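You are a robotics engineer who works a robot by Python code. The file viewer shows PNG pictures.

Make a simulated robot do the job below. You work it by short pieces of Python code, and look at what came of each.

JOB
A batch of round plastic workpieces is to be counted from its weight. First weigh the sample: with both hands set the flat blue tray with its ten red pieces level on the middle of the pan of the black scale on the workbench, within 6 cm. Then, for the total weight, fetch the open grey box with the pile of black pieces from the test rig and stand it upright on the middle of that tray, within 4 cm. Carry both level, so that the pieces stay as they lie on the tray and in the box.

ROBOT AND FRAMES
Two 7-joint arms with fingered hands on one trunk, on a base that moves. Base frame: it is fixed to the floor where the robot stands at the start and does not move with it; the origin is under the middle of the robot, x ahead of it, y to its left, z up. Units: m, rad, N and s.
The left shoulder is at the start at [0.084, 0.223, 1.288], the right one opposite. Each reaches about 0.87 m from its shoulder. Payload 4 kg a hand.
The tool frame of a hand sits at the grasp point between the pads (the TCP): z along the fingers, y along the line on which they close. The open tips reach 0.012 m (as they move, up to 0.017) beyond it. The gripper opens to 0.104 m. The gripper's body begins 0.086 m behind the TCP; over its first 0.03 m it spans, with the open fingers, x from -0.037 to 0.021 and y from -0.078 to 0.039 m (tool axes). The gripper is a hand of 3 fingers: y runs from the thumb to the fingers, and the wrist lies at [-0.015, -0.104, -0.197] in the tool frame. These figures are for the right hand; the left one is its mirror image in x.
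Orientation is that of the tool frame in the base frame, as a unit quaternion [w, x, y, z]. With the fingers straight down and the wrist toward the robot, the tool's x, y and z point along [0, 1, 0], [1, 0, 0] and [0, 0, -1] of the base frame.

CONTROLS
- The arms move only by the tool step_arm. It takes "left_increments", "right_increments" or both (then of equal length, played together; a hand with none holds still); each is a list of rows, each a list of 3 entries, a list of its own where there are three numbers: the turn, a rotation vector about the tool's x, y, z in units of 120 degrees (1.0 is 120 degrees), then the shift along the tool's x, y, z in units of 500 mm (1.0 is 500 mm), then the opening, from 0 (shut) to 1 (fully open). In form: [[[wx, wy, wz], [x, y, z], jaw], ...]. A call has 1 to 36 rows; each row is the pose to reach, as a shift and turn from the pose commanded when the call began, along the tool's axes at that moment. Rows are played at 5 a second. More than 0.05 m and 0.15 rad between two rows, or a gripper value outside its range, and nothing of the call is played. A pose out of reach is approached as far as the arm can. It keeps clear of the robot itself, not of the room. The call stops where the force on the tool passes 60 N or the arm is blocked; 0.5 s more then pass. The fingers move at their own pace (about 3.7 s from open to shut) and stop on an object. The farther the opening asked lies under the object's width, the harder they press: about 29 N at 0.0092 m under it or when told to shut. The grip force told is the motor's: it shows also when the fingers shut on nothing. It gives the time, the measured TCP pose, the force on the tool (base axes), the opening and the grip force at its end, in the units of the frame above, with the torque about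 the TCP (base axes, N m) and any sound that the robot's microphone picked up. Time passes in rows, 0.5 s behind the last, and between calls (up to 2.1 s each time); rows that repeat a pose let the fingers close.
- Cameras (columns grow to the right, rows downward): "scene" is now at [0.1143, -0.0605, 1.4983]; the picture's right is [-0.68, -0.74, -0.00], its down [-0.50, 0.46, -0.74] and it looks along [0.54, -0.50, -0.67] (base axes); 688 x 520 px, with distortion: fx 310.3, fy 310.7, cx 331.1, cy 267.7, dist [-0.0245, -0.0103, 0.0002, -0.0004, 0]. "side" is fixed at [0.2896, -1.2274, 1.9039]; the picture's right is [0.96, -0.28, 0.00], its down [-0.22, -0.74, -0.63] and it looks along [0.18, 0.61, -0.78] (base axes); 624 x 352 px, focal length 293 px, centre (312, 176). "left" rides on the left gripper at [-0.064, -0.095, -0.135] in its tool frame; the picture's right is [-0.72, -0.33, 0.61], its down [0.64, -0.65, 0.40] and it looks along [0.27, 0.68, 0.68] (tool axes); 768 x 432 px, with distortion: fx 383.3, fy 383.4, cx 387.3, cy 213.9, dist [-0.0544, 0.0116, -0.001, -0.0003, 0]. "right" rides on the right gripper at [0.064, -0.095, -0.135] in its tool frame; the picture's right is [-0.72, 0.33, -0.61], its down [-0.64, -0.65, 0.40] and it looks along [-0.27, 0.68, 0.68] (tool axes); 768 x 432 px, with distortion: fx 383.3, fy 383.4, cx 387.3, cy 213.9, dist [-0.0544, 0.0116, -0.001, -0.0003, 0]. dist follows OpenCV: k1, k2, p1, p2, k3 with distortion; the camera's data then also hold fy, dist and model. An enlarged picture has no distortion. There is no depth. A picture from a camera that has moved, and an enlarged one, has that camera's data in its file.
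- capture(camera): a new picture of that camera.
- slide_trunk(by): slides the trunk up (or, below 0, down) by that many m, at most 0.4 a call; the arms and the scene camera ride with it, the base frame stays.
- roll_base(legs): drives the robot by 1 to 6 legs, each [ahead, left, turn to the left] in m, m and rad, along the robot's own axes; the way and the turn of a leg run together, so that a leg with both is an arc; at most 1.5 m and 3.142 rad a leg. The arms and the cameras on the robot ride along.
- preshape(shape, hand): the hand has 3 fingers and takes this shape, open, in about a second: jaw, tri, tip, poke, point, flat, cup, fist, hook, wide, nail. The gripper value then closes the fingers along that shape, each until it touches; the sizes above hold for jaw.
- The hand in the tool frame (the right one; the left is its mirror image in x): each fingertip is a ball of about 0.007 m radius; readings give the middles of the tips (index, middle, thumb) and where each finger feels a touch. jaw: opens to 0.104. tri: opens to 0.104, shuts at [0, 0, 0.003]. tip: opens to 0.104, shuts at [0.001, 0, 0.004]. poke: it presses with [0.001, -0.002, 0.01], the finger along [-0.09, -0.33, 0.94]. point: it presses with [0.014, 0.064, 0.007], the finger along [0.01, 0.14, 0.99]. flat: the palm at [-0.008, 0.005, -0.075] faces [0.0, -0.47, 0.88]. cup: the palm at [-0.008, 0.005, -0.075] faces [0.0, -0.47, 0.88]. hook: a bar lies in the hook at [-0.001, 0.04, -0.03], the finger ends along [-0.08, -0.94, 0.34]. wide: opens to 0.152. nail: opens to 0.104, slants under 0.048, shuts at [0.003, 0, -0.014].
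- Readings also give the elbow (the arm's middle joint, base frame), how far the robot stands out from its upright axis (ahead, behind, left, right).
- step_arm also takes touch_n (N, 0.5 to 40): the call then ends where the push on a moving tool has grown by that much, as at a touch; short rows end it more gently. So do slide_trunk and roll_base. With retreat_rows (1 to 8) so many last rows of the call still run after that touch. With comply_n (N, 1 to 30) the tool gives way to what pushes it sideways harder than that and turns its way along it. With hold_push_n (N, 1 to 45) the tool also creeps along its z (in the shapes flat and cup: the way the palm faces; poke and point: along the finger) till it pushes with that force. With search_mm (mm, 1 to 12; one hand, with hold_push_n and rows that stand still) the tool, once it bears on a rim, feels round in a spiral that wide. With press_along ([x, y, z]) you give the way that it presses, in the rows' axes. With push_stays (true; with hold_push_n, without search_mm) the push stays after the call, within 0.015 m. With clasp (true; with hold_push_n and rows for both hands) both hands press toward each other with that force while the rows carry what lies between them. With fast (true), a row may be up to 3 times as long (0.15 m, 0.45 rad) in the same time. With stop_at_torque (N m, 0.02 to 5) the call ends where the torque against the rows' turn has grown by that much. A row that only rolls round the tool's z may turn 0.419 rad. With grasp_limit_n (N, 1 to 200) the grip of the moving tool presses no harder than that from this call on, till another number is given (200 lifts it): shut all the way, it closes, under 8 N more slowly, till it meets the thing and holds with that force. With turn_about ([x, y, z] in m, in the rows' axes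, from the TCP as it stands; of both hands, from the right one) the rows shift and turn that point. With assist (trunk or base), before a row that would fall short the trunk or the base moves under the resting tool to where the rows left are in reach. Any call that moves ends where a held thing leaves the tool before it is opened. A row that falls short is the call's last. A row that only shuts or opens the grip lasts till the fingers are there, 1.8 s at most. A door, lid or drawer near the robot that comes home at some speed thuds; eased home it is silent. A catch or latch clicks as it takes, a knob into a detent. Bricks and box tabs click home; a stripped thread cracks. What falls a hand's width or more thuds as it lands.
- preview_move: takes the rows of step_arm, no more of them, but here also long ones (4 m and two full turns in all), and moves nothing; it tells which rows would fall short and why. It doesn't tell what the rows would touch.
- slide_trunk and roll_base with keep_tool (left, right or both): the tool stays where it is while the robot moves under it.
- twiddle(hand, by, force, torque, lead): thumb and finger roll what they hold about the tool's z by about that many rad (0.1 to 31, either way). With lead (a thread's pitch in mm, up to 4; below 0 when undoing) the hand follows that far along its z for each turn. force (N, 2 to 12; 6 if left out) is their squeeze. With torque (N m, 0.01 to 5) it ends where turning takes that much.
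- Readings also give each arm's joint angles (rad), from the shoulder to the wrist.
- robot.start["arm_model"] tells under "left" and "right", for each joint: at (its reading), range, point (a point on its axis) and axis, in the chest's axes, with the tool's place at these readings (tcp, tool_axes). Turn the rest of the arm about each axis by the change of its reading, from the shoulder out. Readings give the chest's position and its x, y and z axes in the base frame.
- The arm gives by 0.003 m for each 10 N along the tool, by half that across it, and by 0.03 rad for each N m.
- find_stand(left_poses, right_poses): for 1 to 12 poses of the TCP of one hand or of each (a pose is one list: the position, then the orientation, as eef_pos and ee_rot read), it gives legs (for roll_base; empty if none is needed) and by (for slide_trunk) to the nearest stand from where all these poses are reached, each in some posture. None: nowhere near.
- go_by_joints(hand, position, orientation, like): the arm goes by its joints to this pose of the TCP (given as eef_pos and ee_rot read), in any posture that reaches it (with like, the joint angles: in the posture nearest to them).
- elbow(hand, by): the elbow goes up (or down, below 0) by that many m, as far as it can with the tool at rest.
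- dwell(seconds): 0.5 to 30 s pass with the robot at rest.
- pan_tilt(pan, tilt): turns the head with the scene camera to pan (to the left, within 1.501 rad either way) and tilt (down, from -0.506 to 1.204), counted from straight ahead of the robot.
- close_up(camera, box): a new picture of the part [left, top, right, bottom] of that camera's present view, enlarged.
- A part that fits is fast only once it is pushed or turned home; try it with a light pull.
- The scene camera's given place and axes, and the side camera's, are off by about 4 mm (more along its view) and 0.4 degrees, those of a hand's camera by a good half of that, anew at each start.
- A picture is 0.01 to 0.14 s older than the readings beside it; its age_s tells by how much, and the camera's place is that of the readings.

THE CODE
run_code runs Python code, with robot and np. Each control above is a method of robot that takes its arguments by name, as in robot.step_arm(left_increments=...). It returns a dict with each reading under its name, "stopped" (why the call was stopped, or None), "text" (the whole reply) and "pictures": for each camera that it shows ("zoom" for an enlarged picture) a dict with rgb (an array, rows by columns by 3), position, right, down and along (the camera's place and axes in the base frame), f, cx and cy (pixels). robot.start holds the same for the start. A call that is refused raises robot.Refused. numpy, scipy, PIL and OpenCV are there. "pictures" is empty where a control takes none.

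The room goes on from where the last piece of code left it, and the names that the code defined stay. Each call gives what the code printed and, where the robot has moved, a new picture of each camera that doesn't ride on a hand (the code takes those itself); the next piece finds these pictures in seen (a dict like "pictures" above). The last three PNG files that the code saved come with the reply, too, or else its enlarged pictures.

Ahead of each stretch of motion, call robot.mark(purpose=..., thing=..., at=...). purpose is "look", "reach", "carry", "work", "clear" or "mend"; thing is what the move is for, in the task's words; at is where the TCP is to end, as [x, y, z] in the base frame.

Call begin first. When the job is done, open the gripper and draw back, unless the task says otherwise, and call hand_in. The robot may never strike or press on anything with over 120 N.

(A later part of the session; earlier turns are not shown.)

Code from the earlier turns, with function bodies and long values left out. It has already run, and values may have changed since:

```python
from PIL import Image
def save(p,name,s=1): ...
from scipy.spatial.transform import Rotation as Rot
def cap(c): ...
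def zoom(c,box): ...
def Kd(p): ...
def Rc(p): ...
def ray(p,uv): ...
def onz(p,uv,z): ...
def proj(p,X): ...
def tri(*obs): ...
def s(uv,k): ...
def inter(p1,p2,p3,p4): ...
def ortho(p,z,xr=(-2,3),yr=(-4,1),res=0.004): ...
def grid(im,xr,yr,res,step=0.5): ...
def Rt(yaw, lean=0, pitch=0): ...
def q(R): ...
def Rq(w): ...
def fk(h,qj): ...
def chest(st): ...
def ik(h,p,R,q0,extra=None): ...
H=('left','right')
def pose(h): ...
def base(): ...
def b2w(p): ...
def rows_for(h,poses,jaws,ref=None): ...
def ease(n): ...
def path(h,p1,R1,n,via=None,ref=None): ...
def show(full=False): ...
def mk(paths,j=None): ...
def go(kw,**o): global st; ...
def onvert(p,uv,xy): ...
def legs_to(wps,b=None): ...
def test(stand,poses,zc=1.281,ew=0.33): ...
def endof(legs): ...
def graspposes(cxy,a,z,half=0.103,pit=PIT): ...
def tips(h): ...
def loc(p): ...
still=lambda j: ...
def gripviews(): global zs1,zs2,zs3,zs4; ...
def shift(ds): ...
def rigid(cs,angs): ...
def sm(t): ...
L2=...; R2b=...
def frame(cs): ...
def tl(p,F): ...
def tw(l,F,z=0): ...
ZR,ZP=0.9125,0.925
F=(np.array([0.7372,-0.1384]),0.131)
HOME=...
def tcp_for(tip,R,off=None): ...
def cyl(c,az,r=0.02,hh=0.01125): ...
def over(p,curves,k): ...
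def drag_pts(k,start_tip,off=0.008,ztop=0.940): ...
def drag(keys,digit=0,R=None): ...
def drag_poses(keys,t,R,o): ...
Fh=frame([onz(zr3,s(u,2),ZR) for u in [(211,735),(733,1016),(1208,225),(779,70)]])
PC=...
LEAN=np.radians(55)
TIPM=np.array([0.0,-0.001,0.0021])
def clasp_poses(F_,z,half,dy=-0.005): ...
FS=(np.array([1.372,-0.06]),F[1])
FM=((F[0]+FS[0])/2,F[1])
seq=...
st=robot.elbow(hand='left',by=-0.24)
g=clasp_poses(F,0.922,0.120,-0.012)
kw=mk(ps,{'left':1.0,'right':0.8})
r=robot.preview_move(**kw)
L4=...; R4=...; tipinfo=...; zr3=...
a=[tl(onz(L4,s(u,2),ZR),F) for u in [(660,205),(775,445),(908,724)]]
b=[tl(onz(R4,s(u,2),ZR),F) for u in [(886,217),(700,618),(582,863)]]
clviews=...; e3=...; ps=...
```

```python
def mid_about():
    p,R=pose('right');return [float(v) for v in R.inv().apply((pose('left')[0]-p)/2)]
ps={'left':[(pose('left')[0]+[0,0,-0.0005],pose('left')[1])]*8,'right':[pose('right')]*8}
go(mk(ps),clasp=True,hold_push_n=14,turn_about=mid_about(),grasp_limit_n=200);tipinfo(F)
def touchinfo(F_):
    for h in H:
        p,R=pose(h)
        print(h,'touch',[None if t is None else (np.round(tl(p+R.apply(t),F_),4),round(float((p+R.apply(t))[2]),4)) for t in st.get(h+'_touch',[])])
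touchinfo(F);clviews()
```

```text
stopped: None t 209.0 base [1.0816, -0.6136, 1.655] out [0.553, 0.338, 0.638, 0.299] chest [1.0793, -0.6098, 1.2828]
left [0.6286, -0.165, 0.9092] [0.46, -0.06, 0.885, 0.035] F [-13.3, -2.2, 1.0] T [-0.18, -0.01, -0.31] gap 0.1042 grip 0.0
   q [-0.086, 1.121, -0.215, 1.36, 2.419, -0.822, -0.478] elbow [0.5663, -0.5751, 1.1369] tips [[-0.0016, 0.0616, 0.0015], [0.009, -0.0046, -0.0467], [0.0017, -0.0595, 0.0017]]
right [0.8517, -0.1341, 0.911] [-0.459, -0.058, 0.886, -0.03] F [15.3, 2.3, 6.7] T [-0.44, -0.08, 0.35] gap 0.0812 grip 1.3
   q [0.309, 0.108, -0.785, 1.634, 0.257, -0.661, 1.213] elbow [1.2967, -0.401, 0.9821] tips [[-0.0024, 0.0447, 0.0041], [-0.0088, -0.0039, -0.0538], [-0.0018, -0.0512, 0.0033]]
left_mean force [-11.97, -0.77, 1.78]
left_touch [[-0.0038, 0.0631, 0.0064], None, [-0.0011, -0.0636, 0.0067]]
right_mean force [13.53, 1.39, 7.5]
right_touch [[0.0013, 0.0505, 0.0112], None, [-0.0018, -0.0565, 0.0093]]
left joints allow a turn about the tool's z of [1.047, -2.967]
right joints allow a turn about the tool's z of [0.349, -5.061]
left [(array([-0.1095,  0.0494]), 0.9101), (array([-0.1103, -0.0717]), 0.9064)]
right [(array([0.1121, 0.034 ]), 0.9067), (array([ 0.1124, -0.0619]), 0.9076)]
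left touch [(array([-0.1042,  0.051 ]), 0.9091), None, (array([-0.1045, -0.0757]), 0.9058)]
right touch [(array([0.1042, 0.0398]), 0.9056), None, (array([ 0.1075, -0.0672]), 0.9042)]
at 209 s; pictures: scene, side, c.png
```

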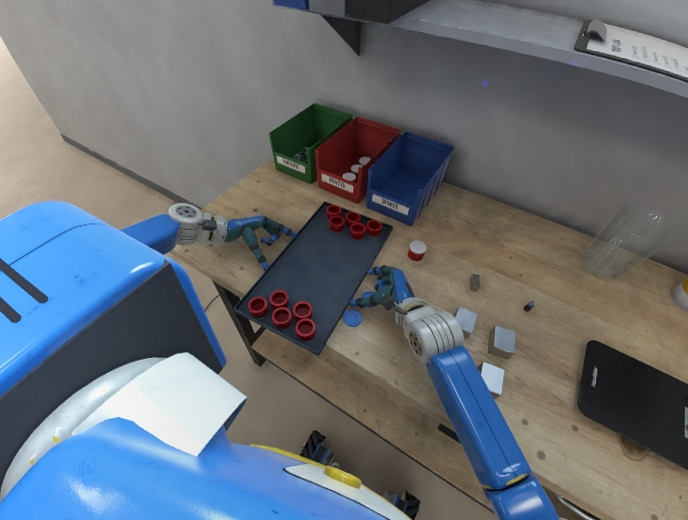

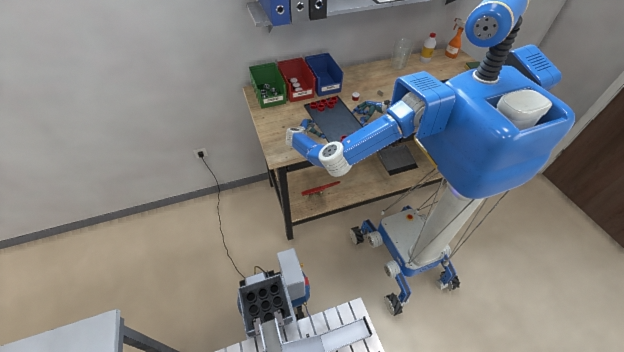

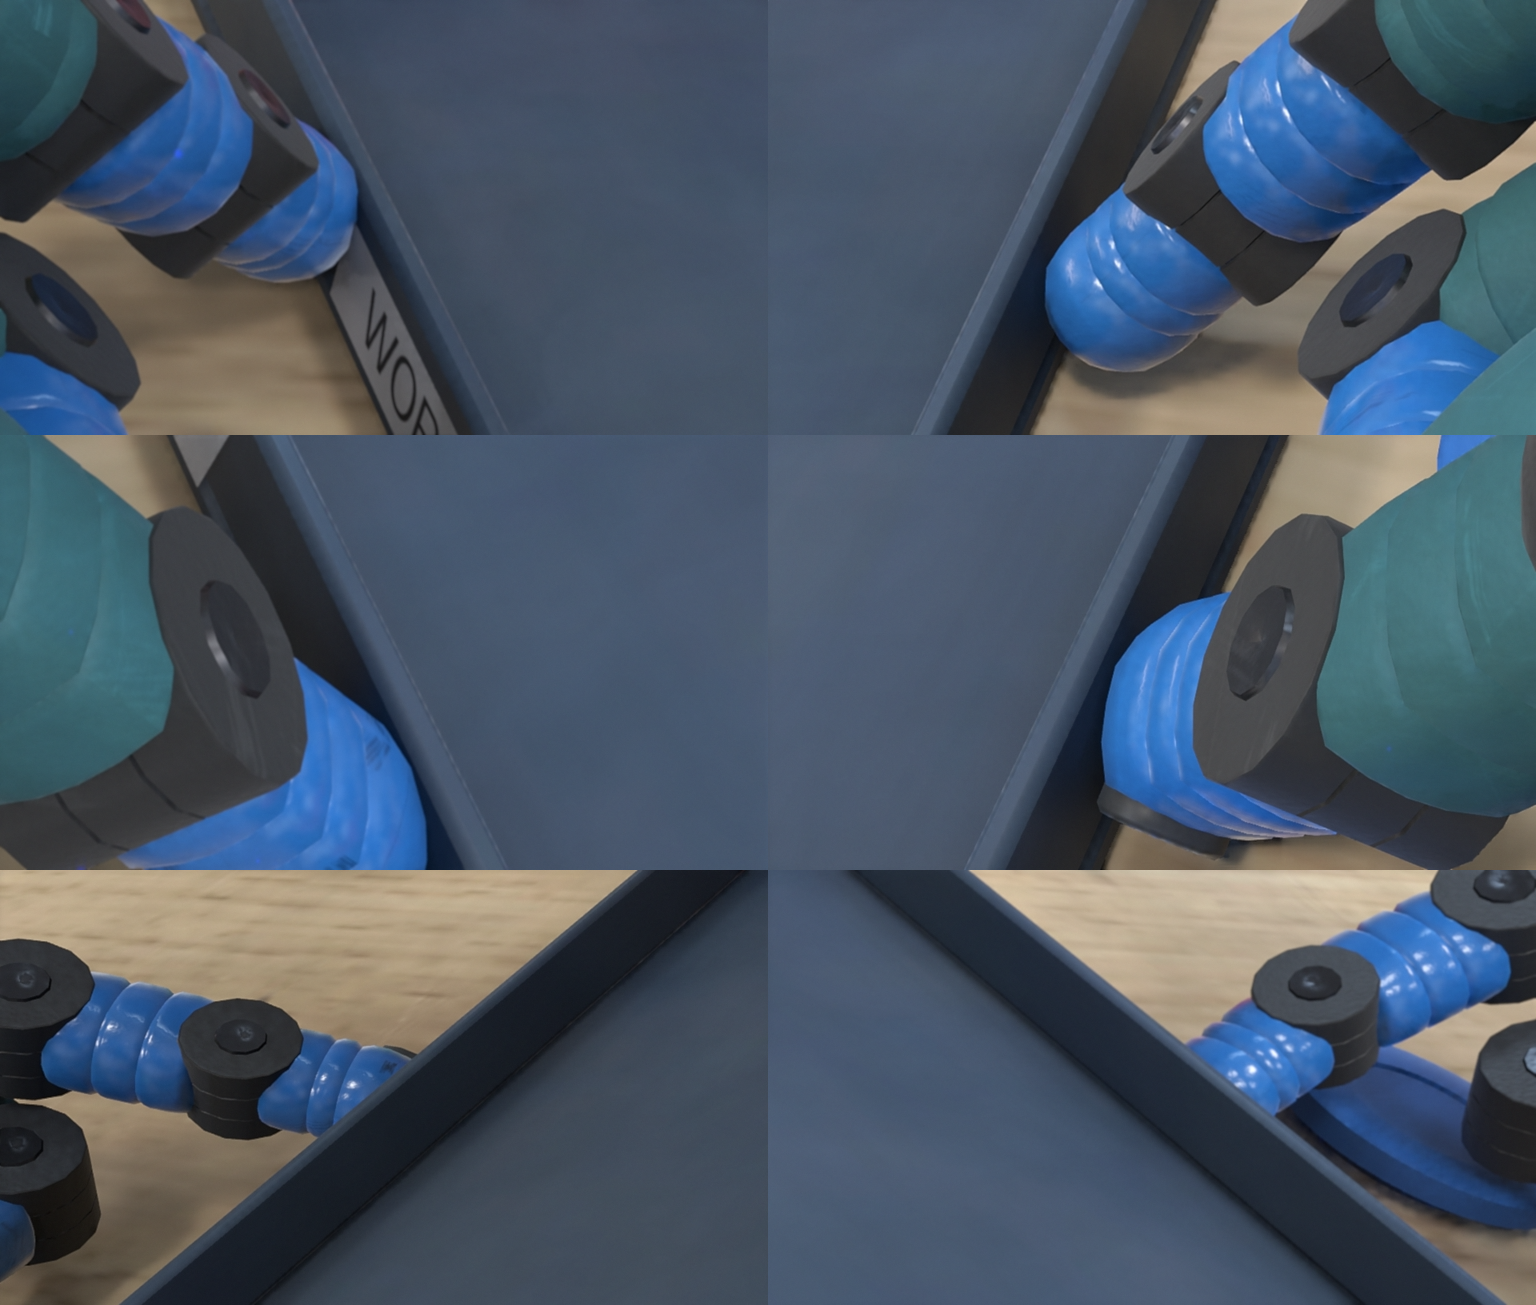

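```python
p,R=pose('left');piv=tips('left')[2];ps={'left':[],'right':[]}
for u in [0,0,0.3,0.7,1,1]:
    Q=Rot.from_rotvec(-e3*0.035*u);ps['left'].append((piv+Q.apply(p-piv),Q*R));ps['right'].append(pose('right'))
go(mk(ps),clasp=True,hold_push_n=3);tipinfo(F);touchinfo(F)
```

```text
stopped: None t 210.8 base [1.0816, -0.6135, 1.655] out [0.554, 0.338, 0.641, 0.3] chest [1.079, -0.609, 1.2831]
left [0.6244, -0.1643, 0.9083] [0.46, -0.069, 0.885, 0.023] F [-1.9, 0.6, 2.2] T [0.12, 0.01, -0.06] gap 0.0935 grip 0.1
   q [-0.072, 1.129, -0.23, 1.349, 2.412, -0.829, -0.447] elbow [0.5634, -0.5713, 1.1394] tips [[-0.001, 0.0557, 0.0029], [0.009, -0.0046, -0.0467], [-0.0021, -0.0559, 0.0014]]
right [0.8549, -0.133, 0.9104] [-0.461, -0.057, 0.885, -0.024] F [2.3, 2.2, 2.3] T [-0.17, -0.02, 0.12] gap 0.0836 grip 0.2
   q [0.298, 0.113, -0.784, 1.637, 0.251, -0.646, 1.211] elbow [1.2982, -0.4043, 0.9843] tips [[-0.0004, 0.0497, 0.004], [-0.009, -0.0039, -0.0465], [0.0002, -0.0494, 0.0024]]
left_touch [[0.0014, 0.0569, 0.0069], None, [-0.0057, -0.0603, 0.0073]]
right_touch [None, None, [-0.0009, -0.0546, 0.0103]]
left joints allow a turn about the tool's z of [1.047, -2.793]
right joints allow a turn about the tool's z of [0.349, -5.061]
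left [(array([-0.113 ,  0.0448]), 0.9062), (array([-0.1121, -0.0668]), 0.9105)]
right [(array([0.1147, 0.0397]), 0.9083), (array([ 0.1149, -0.0594]), 0.9087)]
left touch [(array([-0.1111,  0.0459]), 0.9019), None, (array([-0.1052, -0.0711]), 0.9101)]
right touch [None, None, (array([ 0.1091, -0.0645]), 0.9032)]
at 211 s; pictures: scene, side
```

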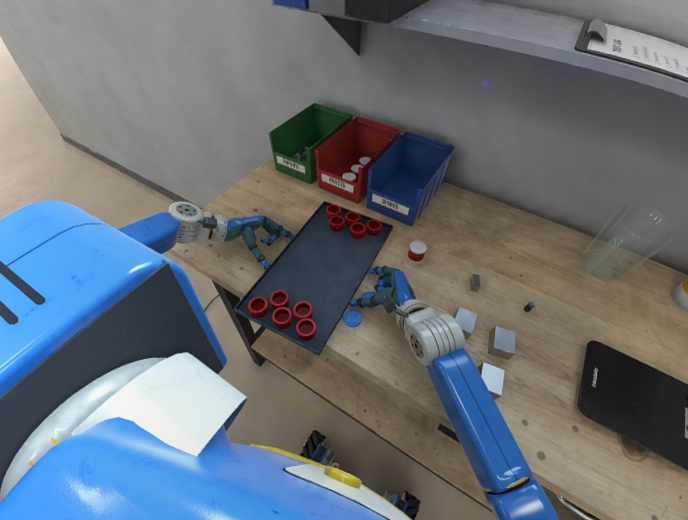

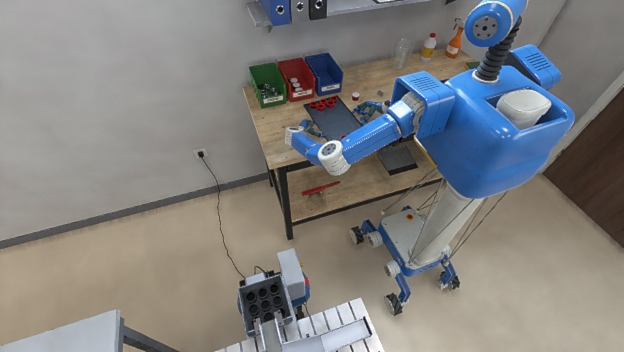

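```python
p,R=pose('left');ps={'left':[],'right':[]}
for u in [0.4,0.8,1,1]:
    Q=Rot.from_rotvec(e3*0.014*u);ps['left'].append((p+[0,0,-0.0025*u],Q*R));ps['right'].append(pose('right'))
st=robot.step_arm(**mk(ps),clasp=True,hold_push_n=2);print(st['stopped'],st['left_ft_force'],st['right_ft_force']);tipinfo(F);touchinfo(F)
if max(tips(h)[[0,2],2].max() for h in H)<0.9092:
    go(mk({h:[pose(h)]*8 for h in H}),clasp=True,hold_push_n=14);tipinfo(F);touchinfo(F)
clviews()
```

```text
None [-3.1, -2.4, 5.9] [1.2, 1.6, 3.4]
left [(array([-0.1128,  0.0483]), 0.906), (array([-0.113 , -0.0656]), 0.9098)]
right [(array([0.1141, 0.0391]), 0.9086), (array([ 0.1141, -0.0595]), 0.9082)]
left touch [(array([-0.1126,  0.0531]), 0.9), None, (array([-0.1042, -0.0724]), 0.9075)]
right touch [None, None, (array([ 0.1085, -0.0661]), 0.9031)]
at 215 s; pictures: scene, side, c.png
```

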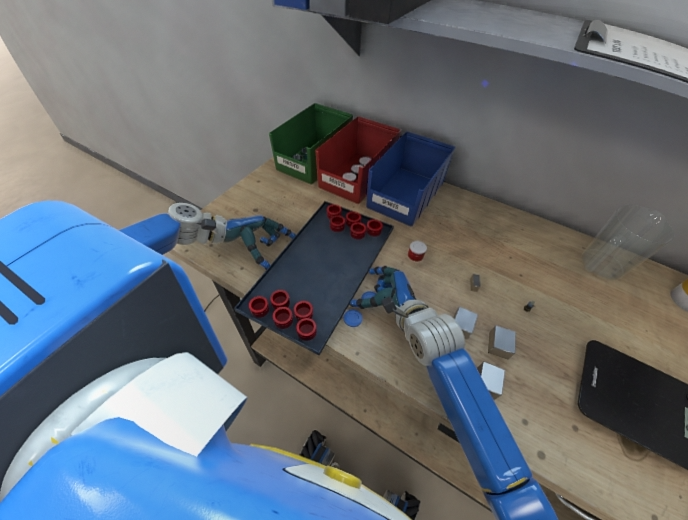

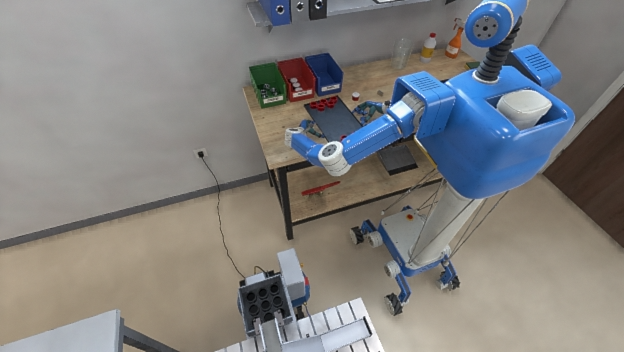

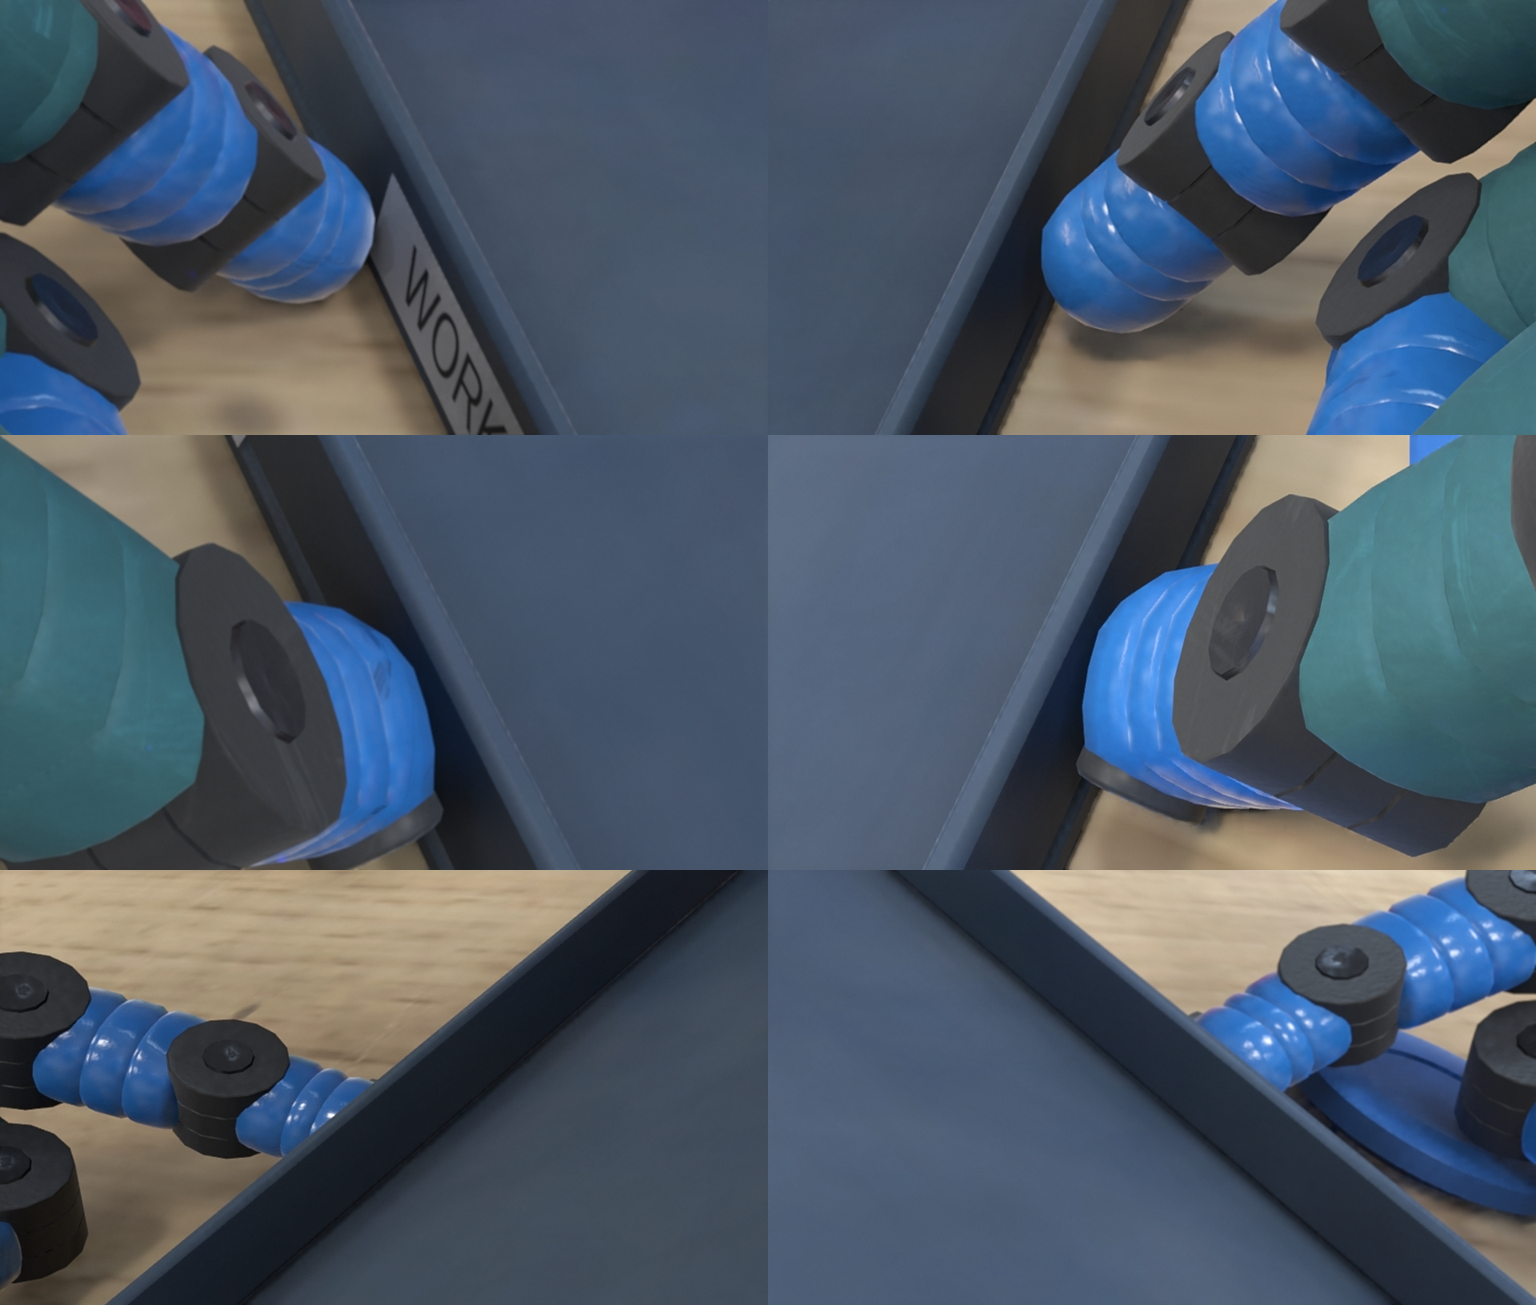

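```python
p,R=pose('left');piv=tips('left')[0];Q=Rot.from_rotvec(e3*0.012)
go(mk({'left':[(piv+Q.apply(p-piv),Q*R)]*8,'right':[pose('right')]*8}),clasp=True,hold_push_n=14);tipinfo(F);touchinfo(F)
clviews();Lq=cap('left');Rq_=cap('right');PQ={h:pose(h) for h in H}
```

```text
stopped: None t 219.2 base [1.0816, -0.6136, 1.655] out [0.555, 0.338, 0.641, 0.3] chest [1.0781, -0.6106, 1.2827]
left [0.625, -0.1624, 0.9085] [0.461, -0.062, 0.885, 0.035] F [-15.6, -1.0, 9.6] T [0.17, 0.0, -0.05] gap 0.0848 grip 0.1
   q [-0.075, 1.112, -0.211, 1.342, 2.412, -0.833, -0.475] elbow [0.5673, -0.5754, 1.1355] tips [[-0.0006, 0.0497, 0.0052], [0.009, -0.0046, -0.0467], [-0.0013, -0.055, 0.0013]]
right [0.8535, -0.134, 0.9104] [-0.46, -0.059, 0.885, -0.029] F [13.4, 2.8, 5.0] T [-0.31, -0.1, 0.48] gap 0.0797 grip 0.0
   q [0.307, 0.112, -0.784, 1.632, 0.262, -0.653, 1.208] elbow [1.2968, -0.4029, 0.9784] tips [[0.0001, 0.0485, 0.0027], [-0.009, -0.0039, -0.0465], [-0.0007, -0.0512, 0.002]]
left_mean force [-15.41, 1.42, 9.56]
left_touch [[0.0002, 0.0551, 0.0104], None, [-0.0016, -0.0612, 0.0089]]
right_mean force [12.39, 2.66, 6.55]
right_touch [[0.0044, 0.0538, 0.0104], None, [0.0001, -0.0572, 0.0101]]
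left joints allow a turn about the tool's z of [1.047, -2.967]
right joints allow a turn about the tool's z of [0.349, -5.061]
left [(array([-0.1103,  0.0406]), 0.9063), (array([-0.1119, -0.0641]), 0.9086)]
right [(array([0.1136, 0.0377]), 0.9091), (array([ 0.1147, -0.062 ]), 0.9085)]
left touch [(array([-0.1066,  0.0461]), 0.9026), None, (array([-0.1055, -0.0702]), 0.9044)]
right touch [(array([0.1048, 0.043 ]), 0.9082), None, (array([ 0.1076, -0.068 ]), 0.9045)]
at 221 s; pictures: scene, side, c.png
```

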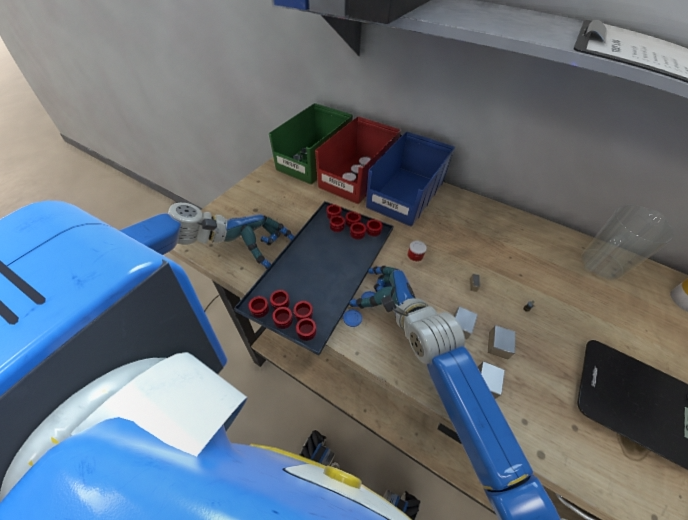

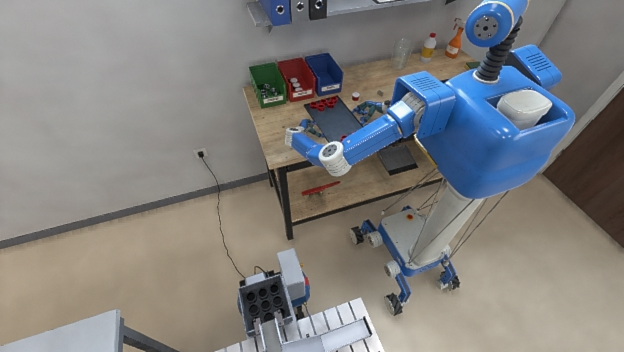

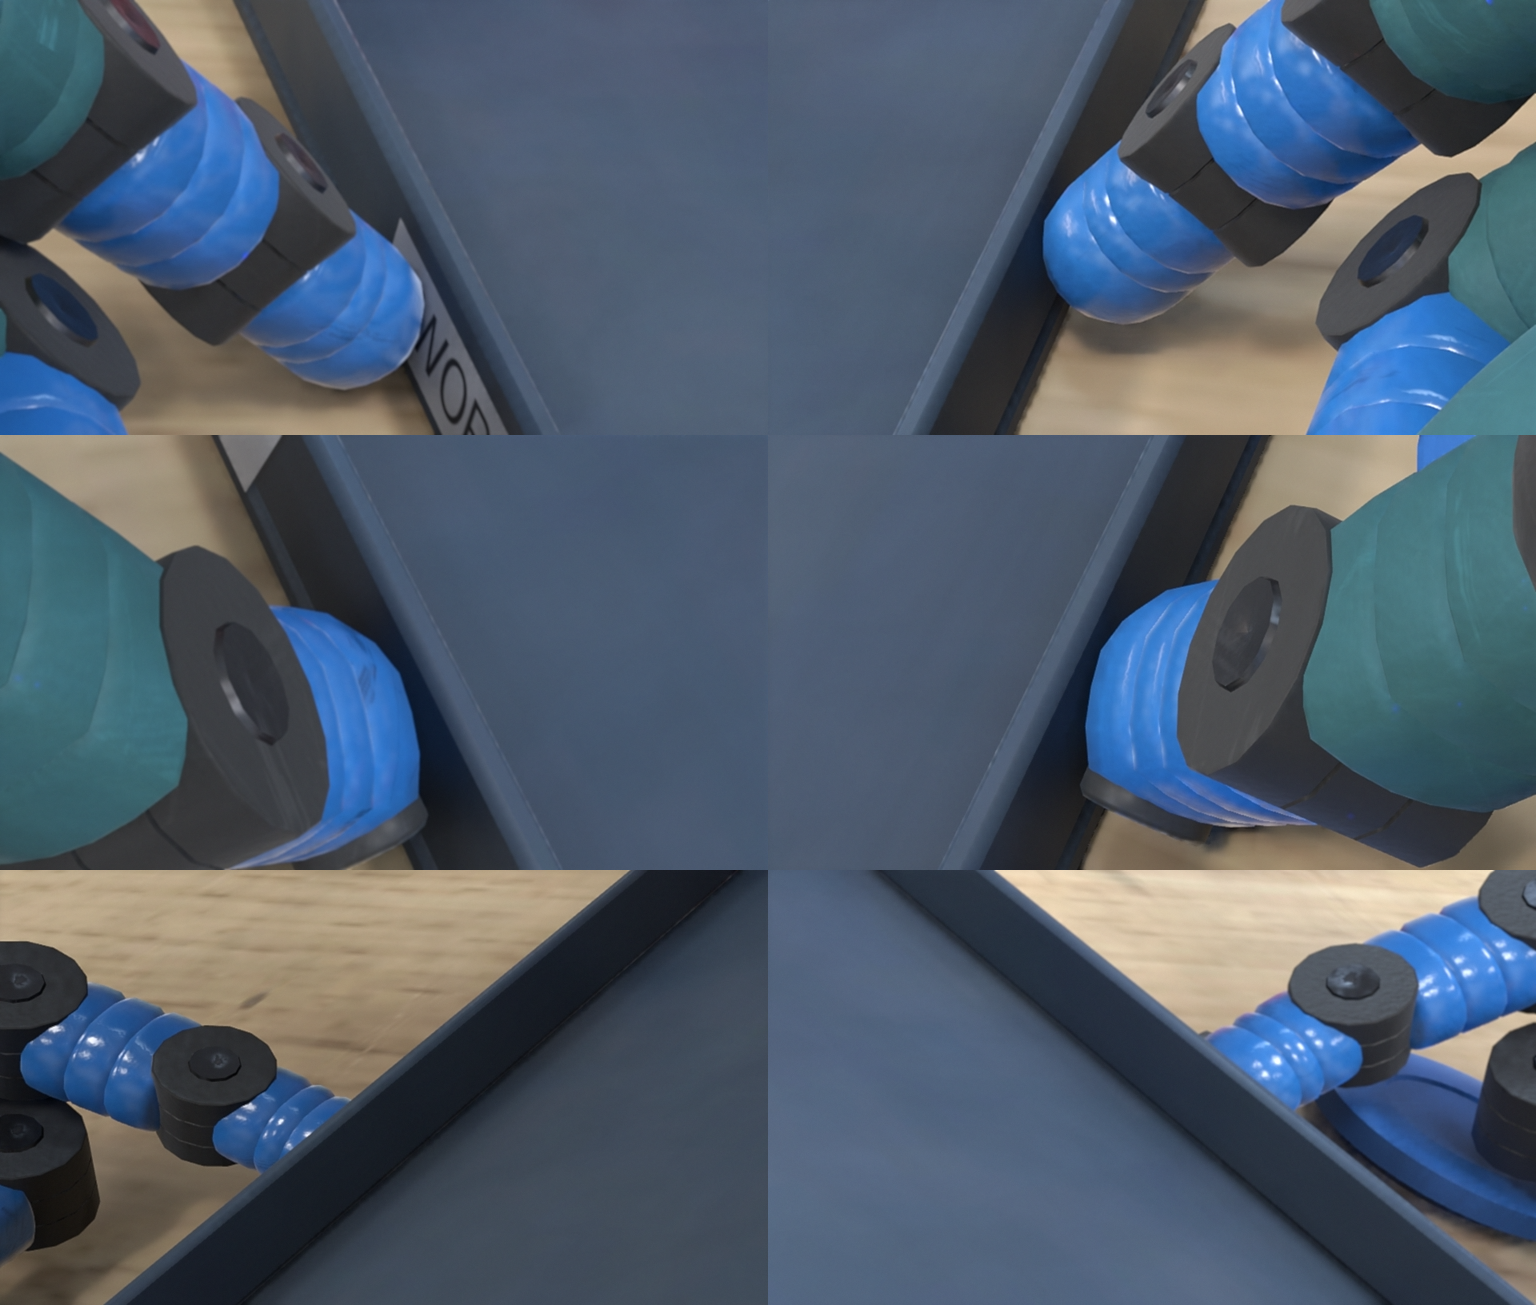

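```python
robot.mark(purpose="carry",thing="flat blue tray with ten red pieces, to the pan of the scale",at=[1.487,-0.064,0.933])
def shift2(ds,dl=None):
    out=shift(ds)
    if dl is not None: out['left']=[(p+np.array(dl)*min(1,(i+1)/3),R) for i,(p,R) in enumerate(out['left'])]
    return out
go(mk(shift2([[0,0,z] for z in [0.001,0.003,0.005,0.007,0.009,0.010,0.010,0.010]],[0,0,0.001])),clasp=True,hold_push_n=14,turn_about=mid_about());tipinfo(F);touchinfo(F)
clviews()
L5=cap('left');R5=cap('right');Image.fromarray(np.vstack([np.hstack([Lq['rgb'],Rq_['rgb']]),np.hstack([L5['rgb'],R5['rgb']])]).astype(np.uint8)).save('a.png')
zr4=zoom('scene',[200,190,420,356]);save(zr4,'b.png',2)
```

```text
stopped: None t 223.5 base [1.0816, -0.6135, 1.655] out [0.552, 0.338, 0.639, 0.298] chest [1.079, -0.6073, 1.2825]
left [0.6252, -0.1628, 0.9136] [0.457, -0.068, 0.886, 0.033] F [-15.7, 0.6, -2.3] T [-0.14, 0.03, 0.15] gap 0.084 grip 0.0
   q [-0.098, 1.134, -0.202, 1.384, 2.407, -0.805, -0.442] elbow [0.5628, -0.5783, 1.1416] tips [[-0.0003, 0.0493, 0.0034], [0.009, -0.0046, -0.0467], [0.0013, -0.0537, 0.0008]]
right [0.8515, -0.1337, 0.9158] [-0.456, -0.061, 0.888, -0.025] F [14.3, -0.4, -2.2] T [0.09, -0.09, 0.45] gap 0.084 grip 0.0
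   q [0.304, 0.112, -0.782, 1.656, 0.25, -0.677, 1.206] elbow [1.297, -0.4037, 0.9835] tips [[0.0, 0.048, 0.005], [-0.009, -0.0039, -0.0465], [-0.0023, -0.0485, 0.0025]]
left_mean force [-14.8, 0.61, -2.33]
left_touch [[-0.0028, 0.0549, 0.01], None, [-0.0029, -0.0599, 0.0082]]
right_mean force [14.48, -0.52, -2.32]
right_touch [[0.0039, 0.0541, 0.0109], None, [0.0008, -0.0548, 0.0104]]
left joints allow a turn about the tool's z of [1.222, -2.967]
right joints allow a turn about the tool's z of [0.349, -5.061]
left [(array([-0.1123,  0.0398]), 0.9117), (array([-0.1132, -0.0633]), 0.9123)]
right [(array([0.1099, 0.0378]), 0.9134), (array([ 0.1133, -0.0587]), 0.9119)]
left touch [(array([-0.1056,  0.0455]), 0.9099), None, (array([-0.1047, -0.0693]), 0.9114)]
right touch [(array([0.1028, 0.0439]), 0.9132), None, (array([ 0.105, -0.065]), 0.9098)]
at 226 s; pictures: scene, side, c.png, a.png, b.png
```

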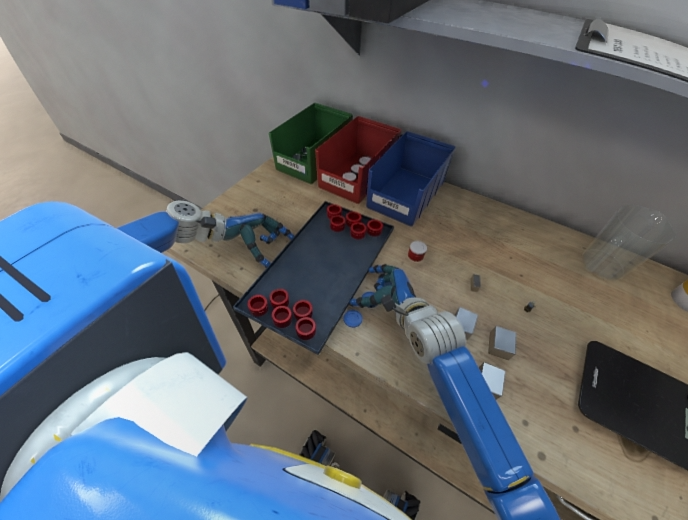

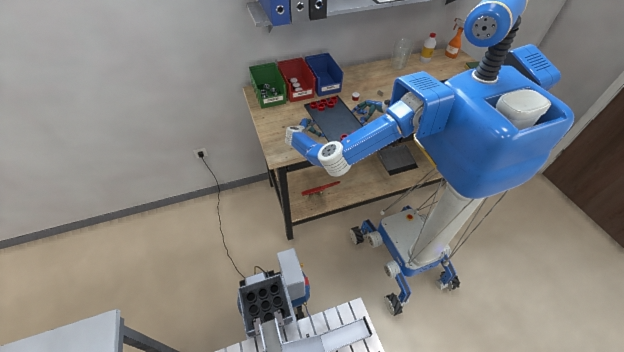

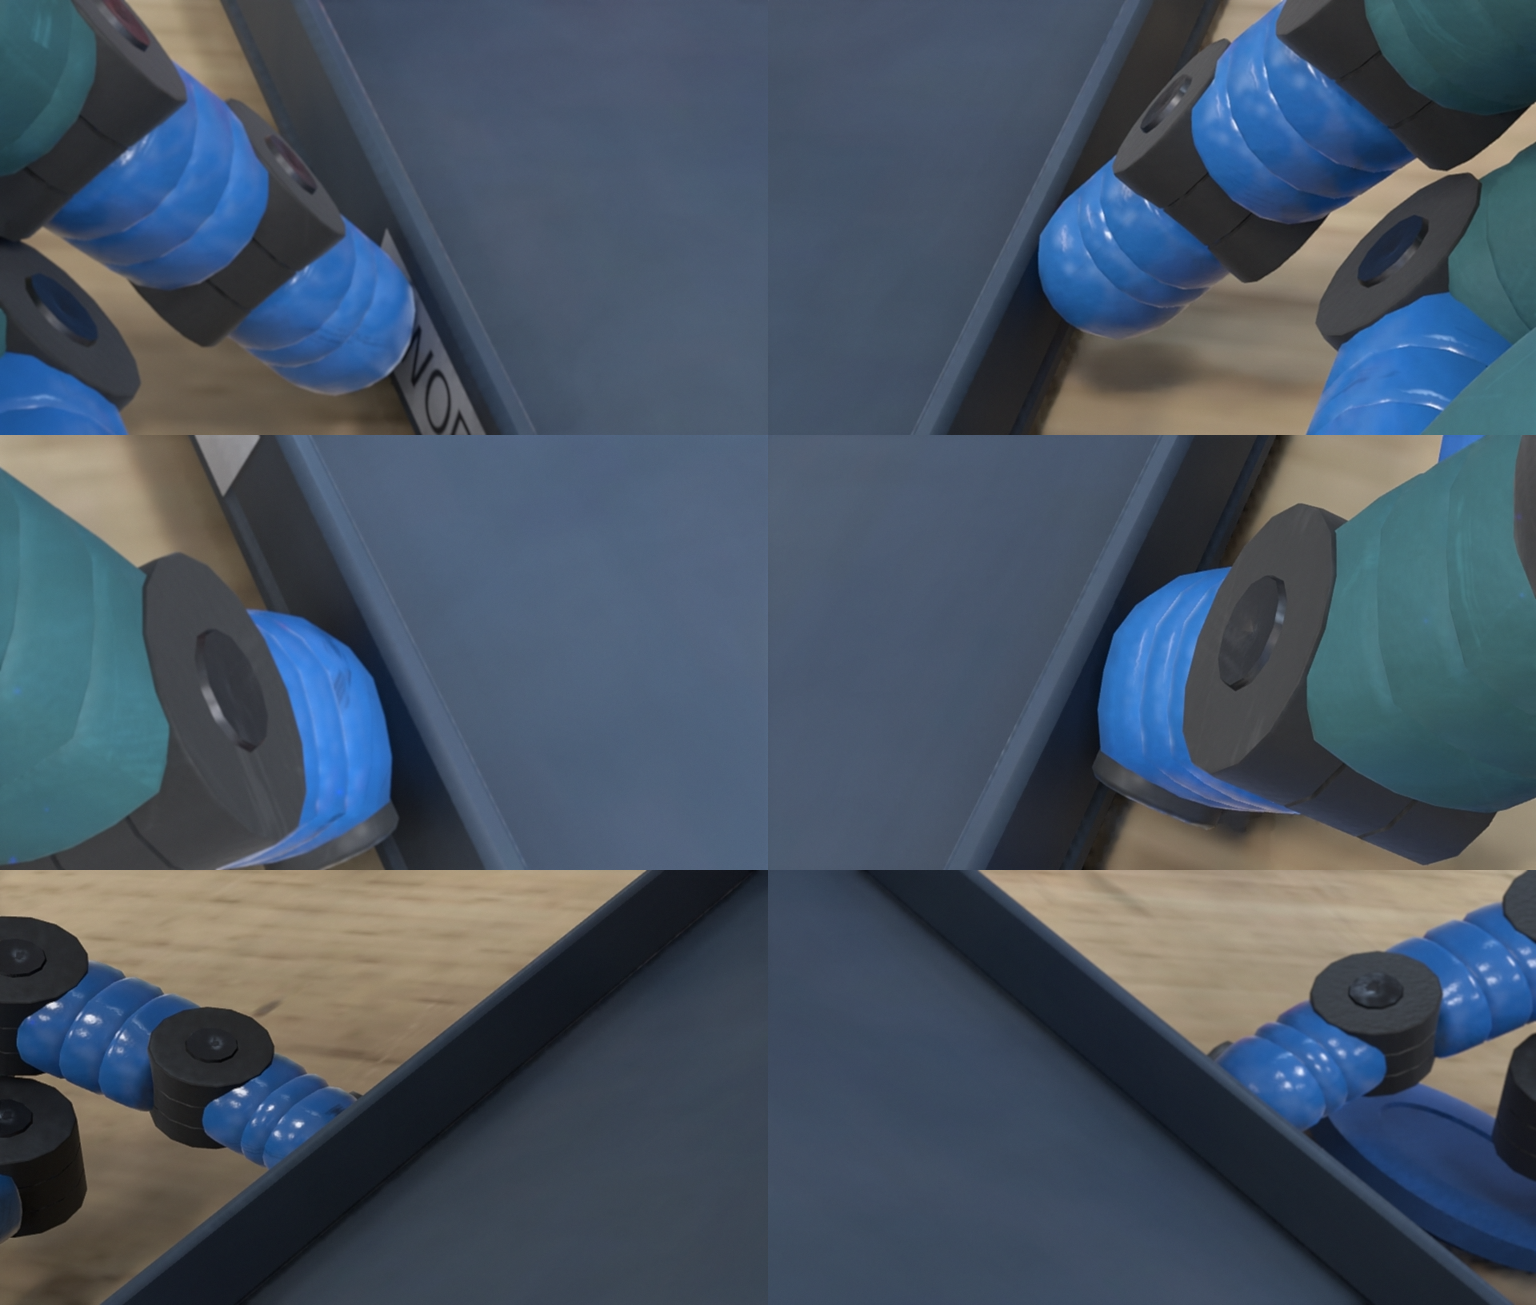

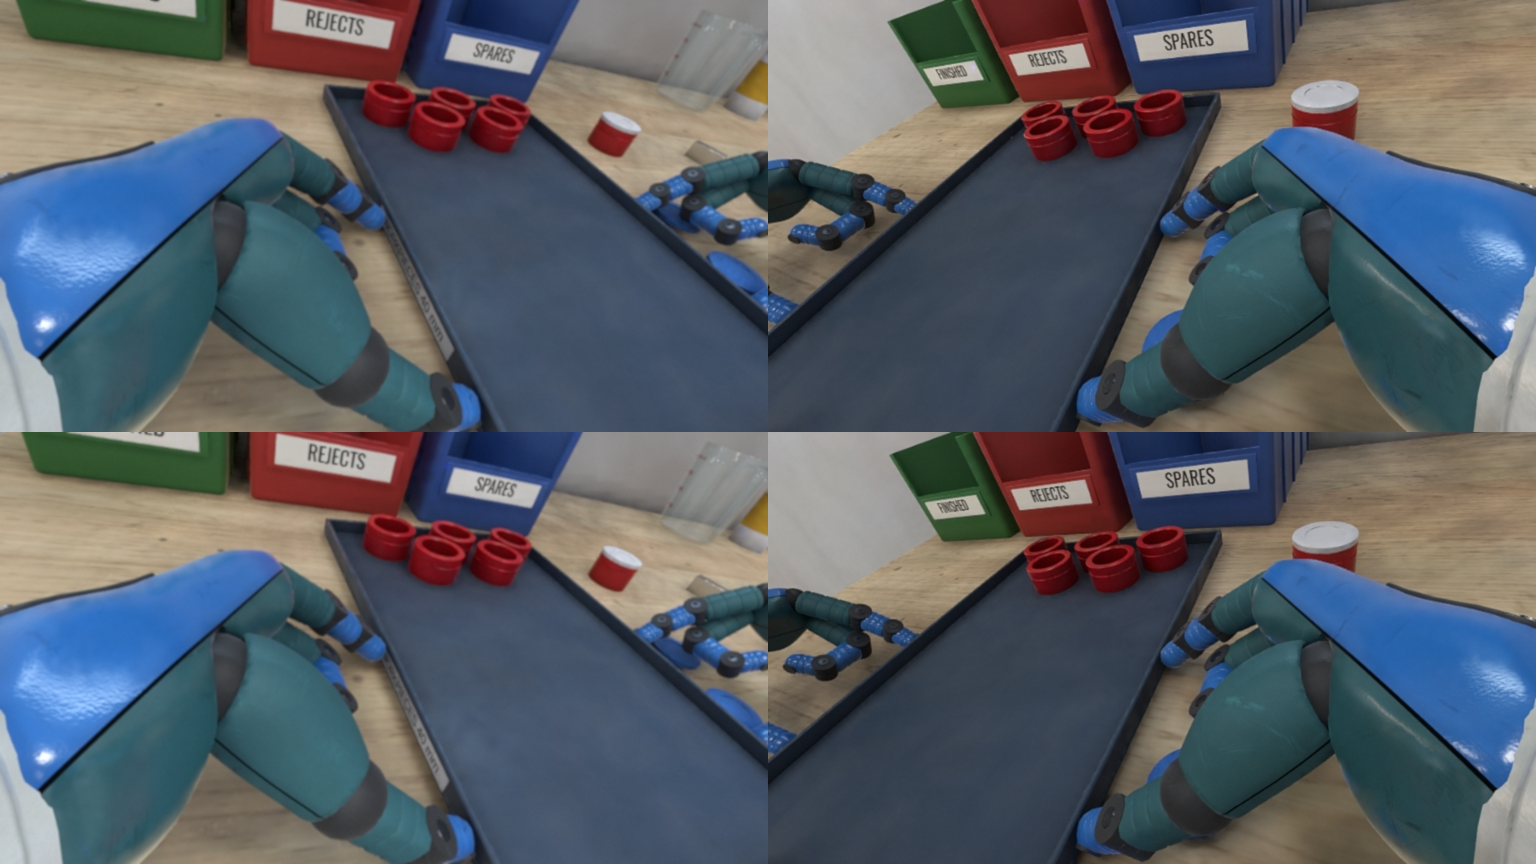

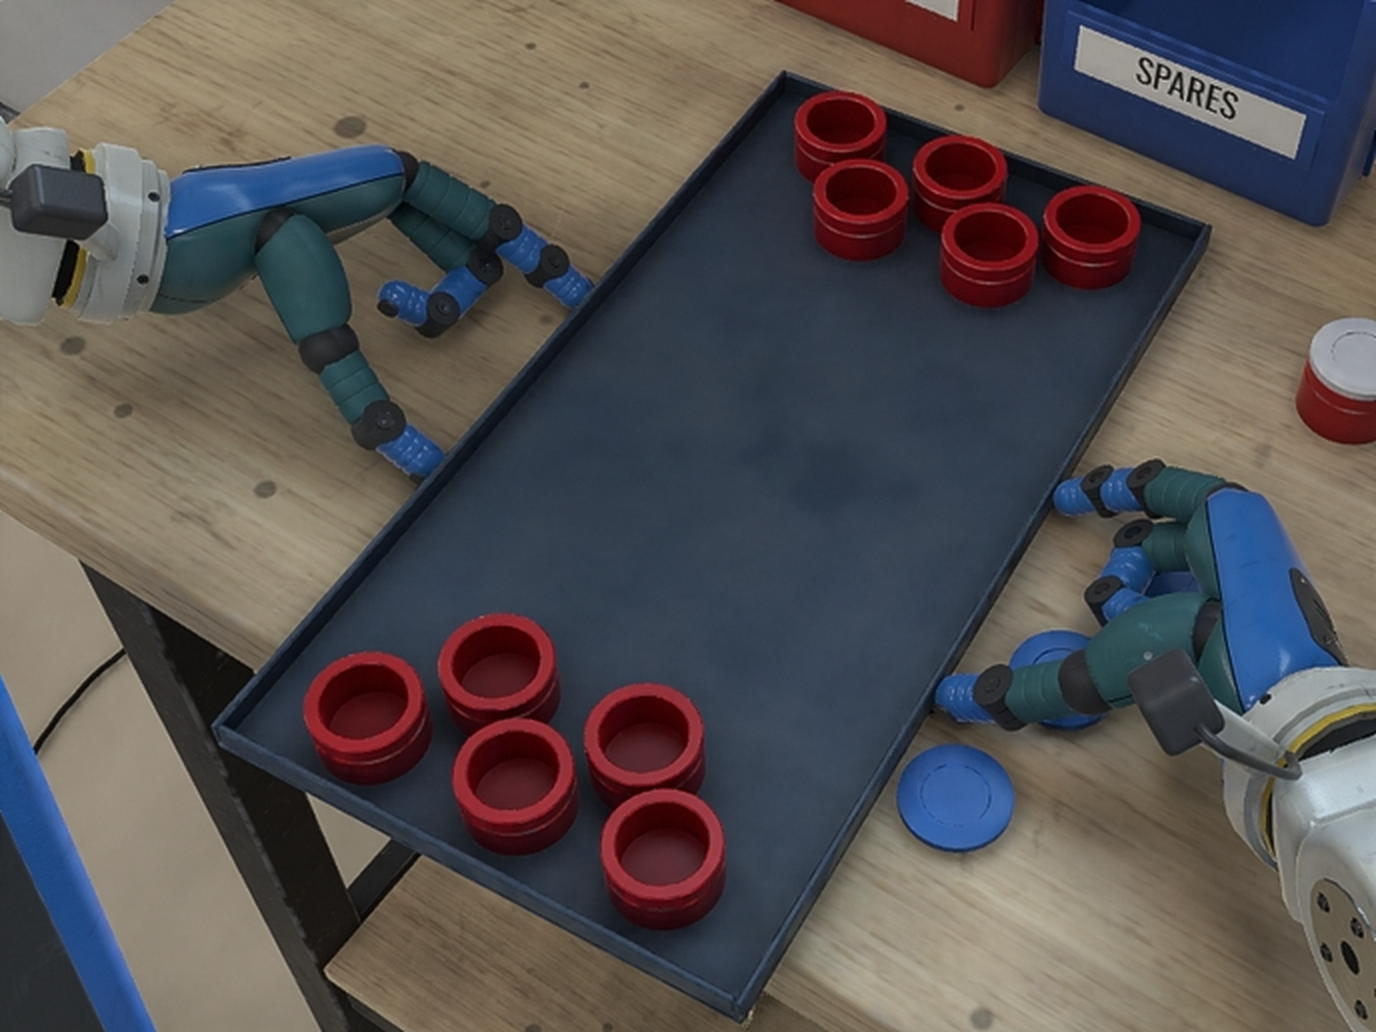

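```python
old=[c1,c2,c3,c4]
o5=zoom('right',[100,180,190,231]);o6=zoom('left',[600,175,690,226]);o7=zoom('right',[0,290,90,341]);o8=zoom('left',[678,275,768,326])
st=robot.dwell(seconds=6);show();tipinfo(F);touchinfo(F)
def cross():
    return [zoom('right',[100,180,190,231]),zoom('left',[600,175,690,226]),zoom('right',[0,290,90,341]),zoom('left',[678,275,768,326])]
def cmp(a,b,name):
    Image.fromarray(np.vstack([np.hstack([x['rgb'],y['rgb']]) for x,y in zip(a,b)]).astype(np.uint8)).resize((1152,1305)).save(name)
X0=[o5,o6,o7,o8];X1=cross();cmp(X0,X1,'a.png');clviews()
```

```text
stopped: None t 234.8 base [1.0816, -0.6136, 1.655] out [0.554, 0.338, 0.639, 0.299] chest [1.079, -0.6074, 1.2825]
left [0.6259, -0.1643, 0.9139] [0.457, -0.068, 0.886, 0.033] F [-13.8, 0.1, -2.4] T [-0.07, 0.06, 0.08] gap 0.0847 grip 0.1
   q [-0.099, 1.134, -0.201, 1.384, 2.407, -0.808, -0.445] elbow [0.5628, -0.5783, 1.1416] tips [[-0.0008, 0.0497, 0.0048], [0.009, -0.0046, -0.0467], [0.0019, -0.0541, 0.0004]]
right [0.8517, -0.1335, 0.9156] [-0.456, -0.062, 0.888, -0.025] F [14.2, -0.5, -1.6] T [0.06, -0.04, 0.45] gap 0.0811 grip 0.0
   q [0.304, 0.113, -0.782, 1.656, 0.251, -0.674, 1.204] elbow [1.297, -0.4037, 0.9835] tips [[0.0, 0.048, 0.005], [-0.009, -0.0039, -0.0465], [0.0005, -0.0491, 0.0025]]
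left_mean force [-15.34, 0.32, -2.0]
left_touch [[-0.0049, 0.055, 0.0111], None, [-0.0021, -0.0602, 0.0087]]
right_mean force [15.34, -0.41, -1.73]
right_touch [[0.0025, 0.0528, 0.0104], None, [0.002, -0.0567, 0.0104]]
left [(array([-0.1104,  0.0386]), 0.9116), (array([-0.1134, -0.0653]), 0.9123)]
right [(array([0.11  , 0.0379]), 0.9133), (array([ 0.1119, -0.0592]), 0.914)]
left touch [(array([-0.103 ,  0.0441]), 0.9113), None, (array([-0.1042, -0.0712]), 0.9108)]
right touch [(array([0.1041, 0.0427]), 0.9122), None, (array([ 0.1047, -0.0668]), 0.9105)]
at 237 s; pictures: scene, side, a.png, c.png
```

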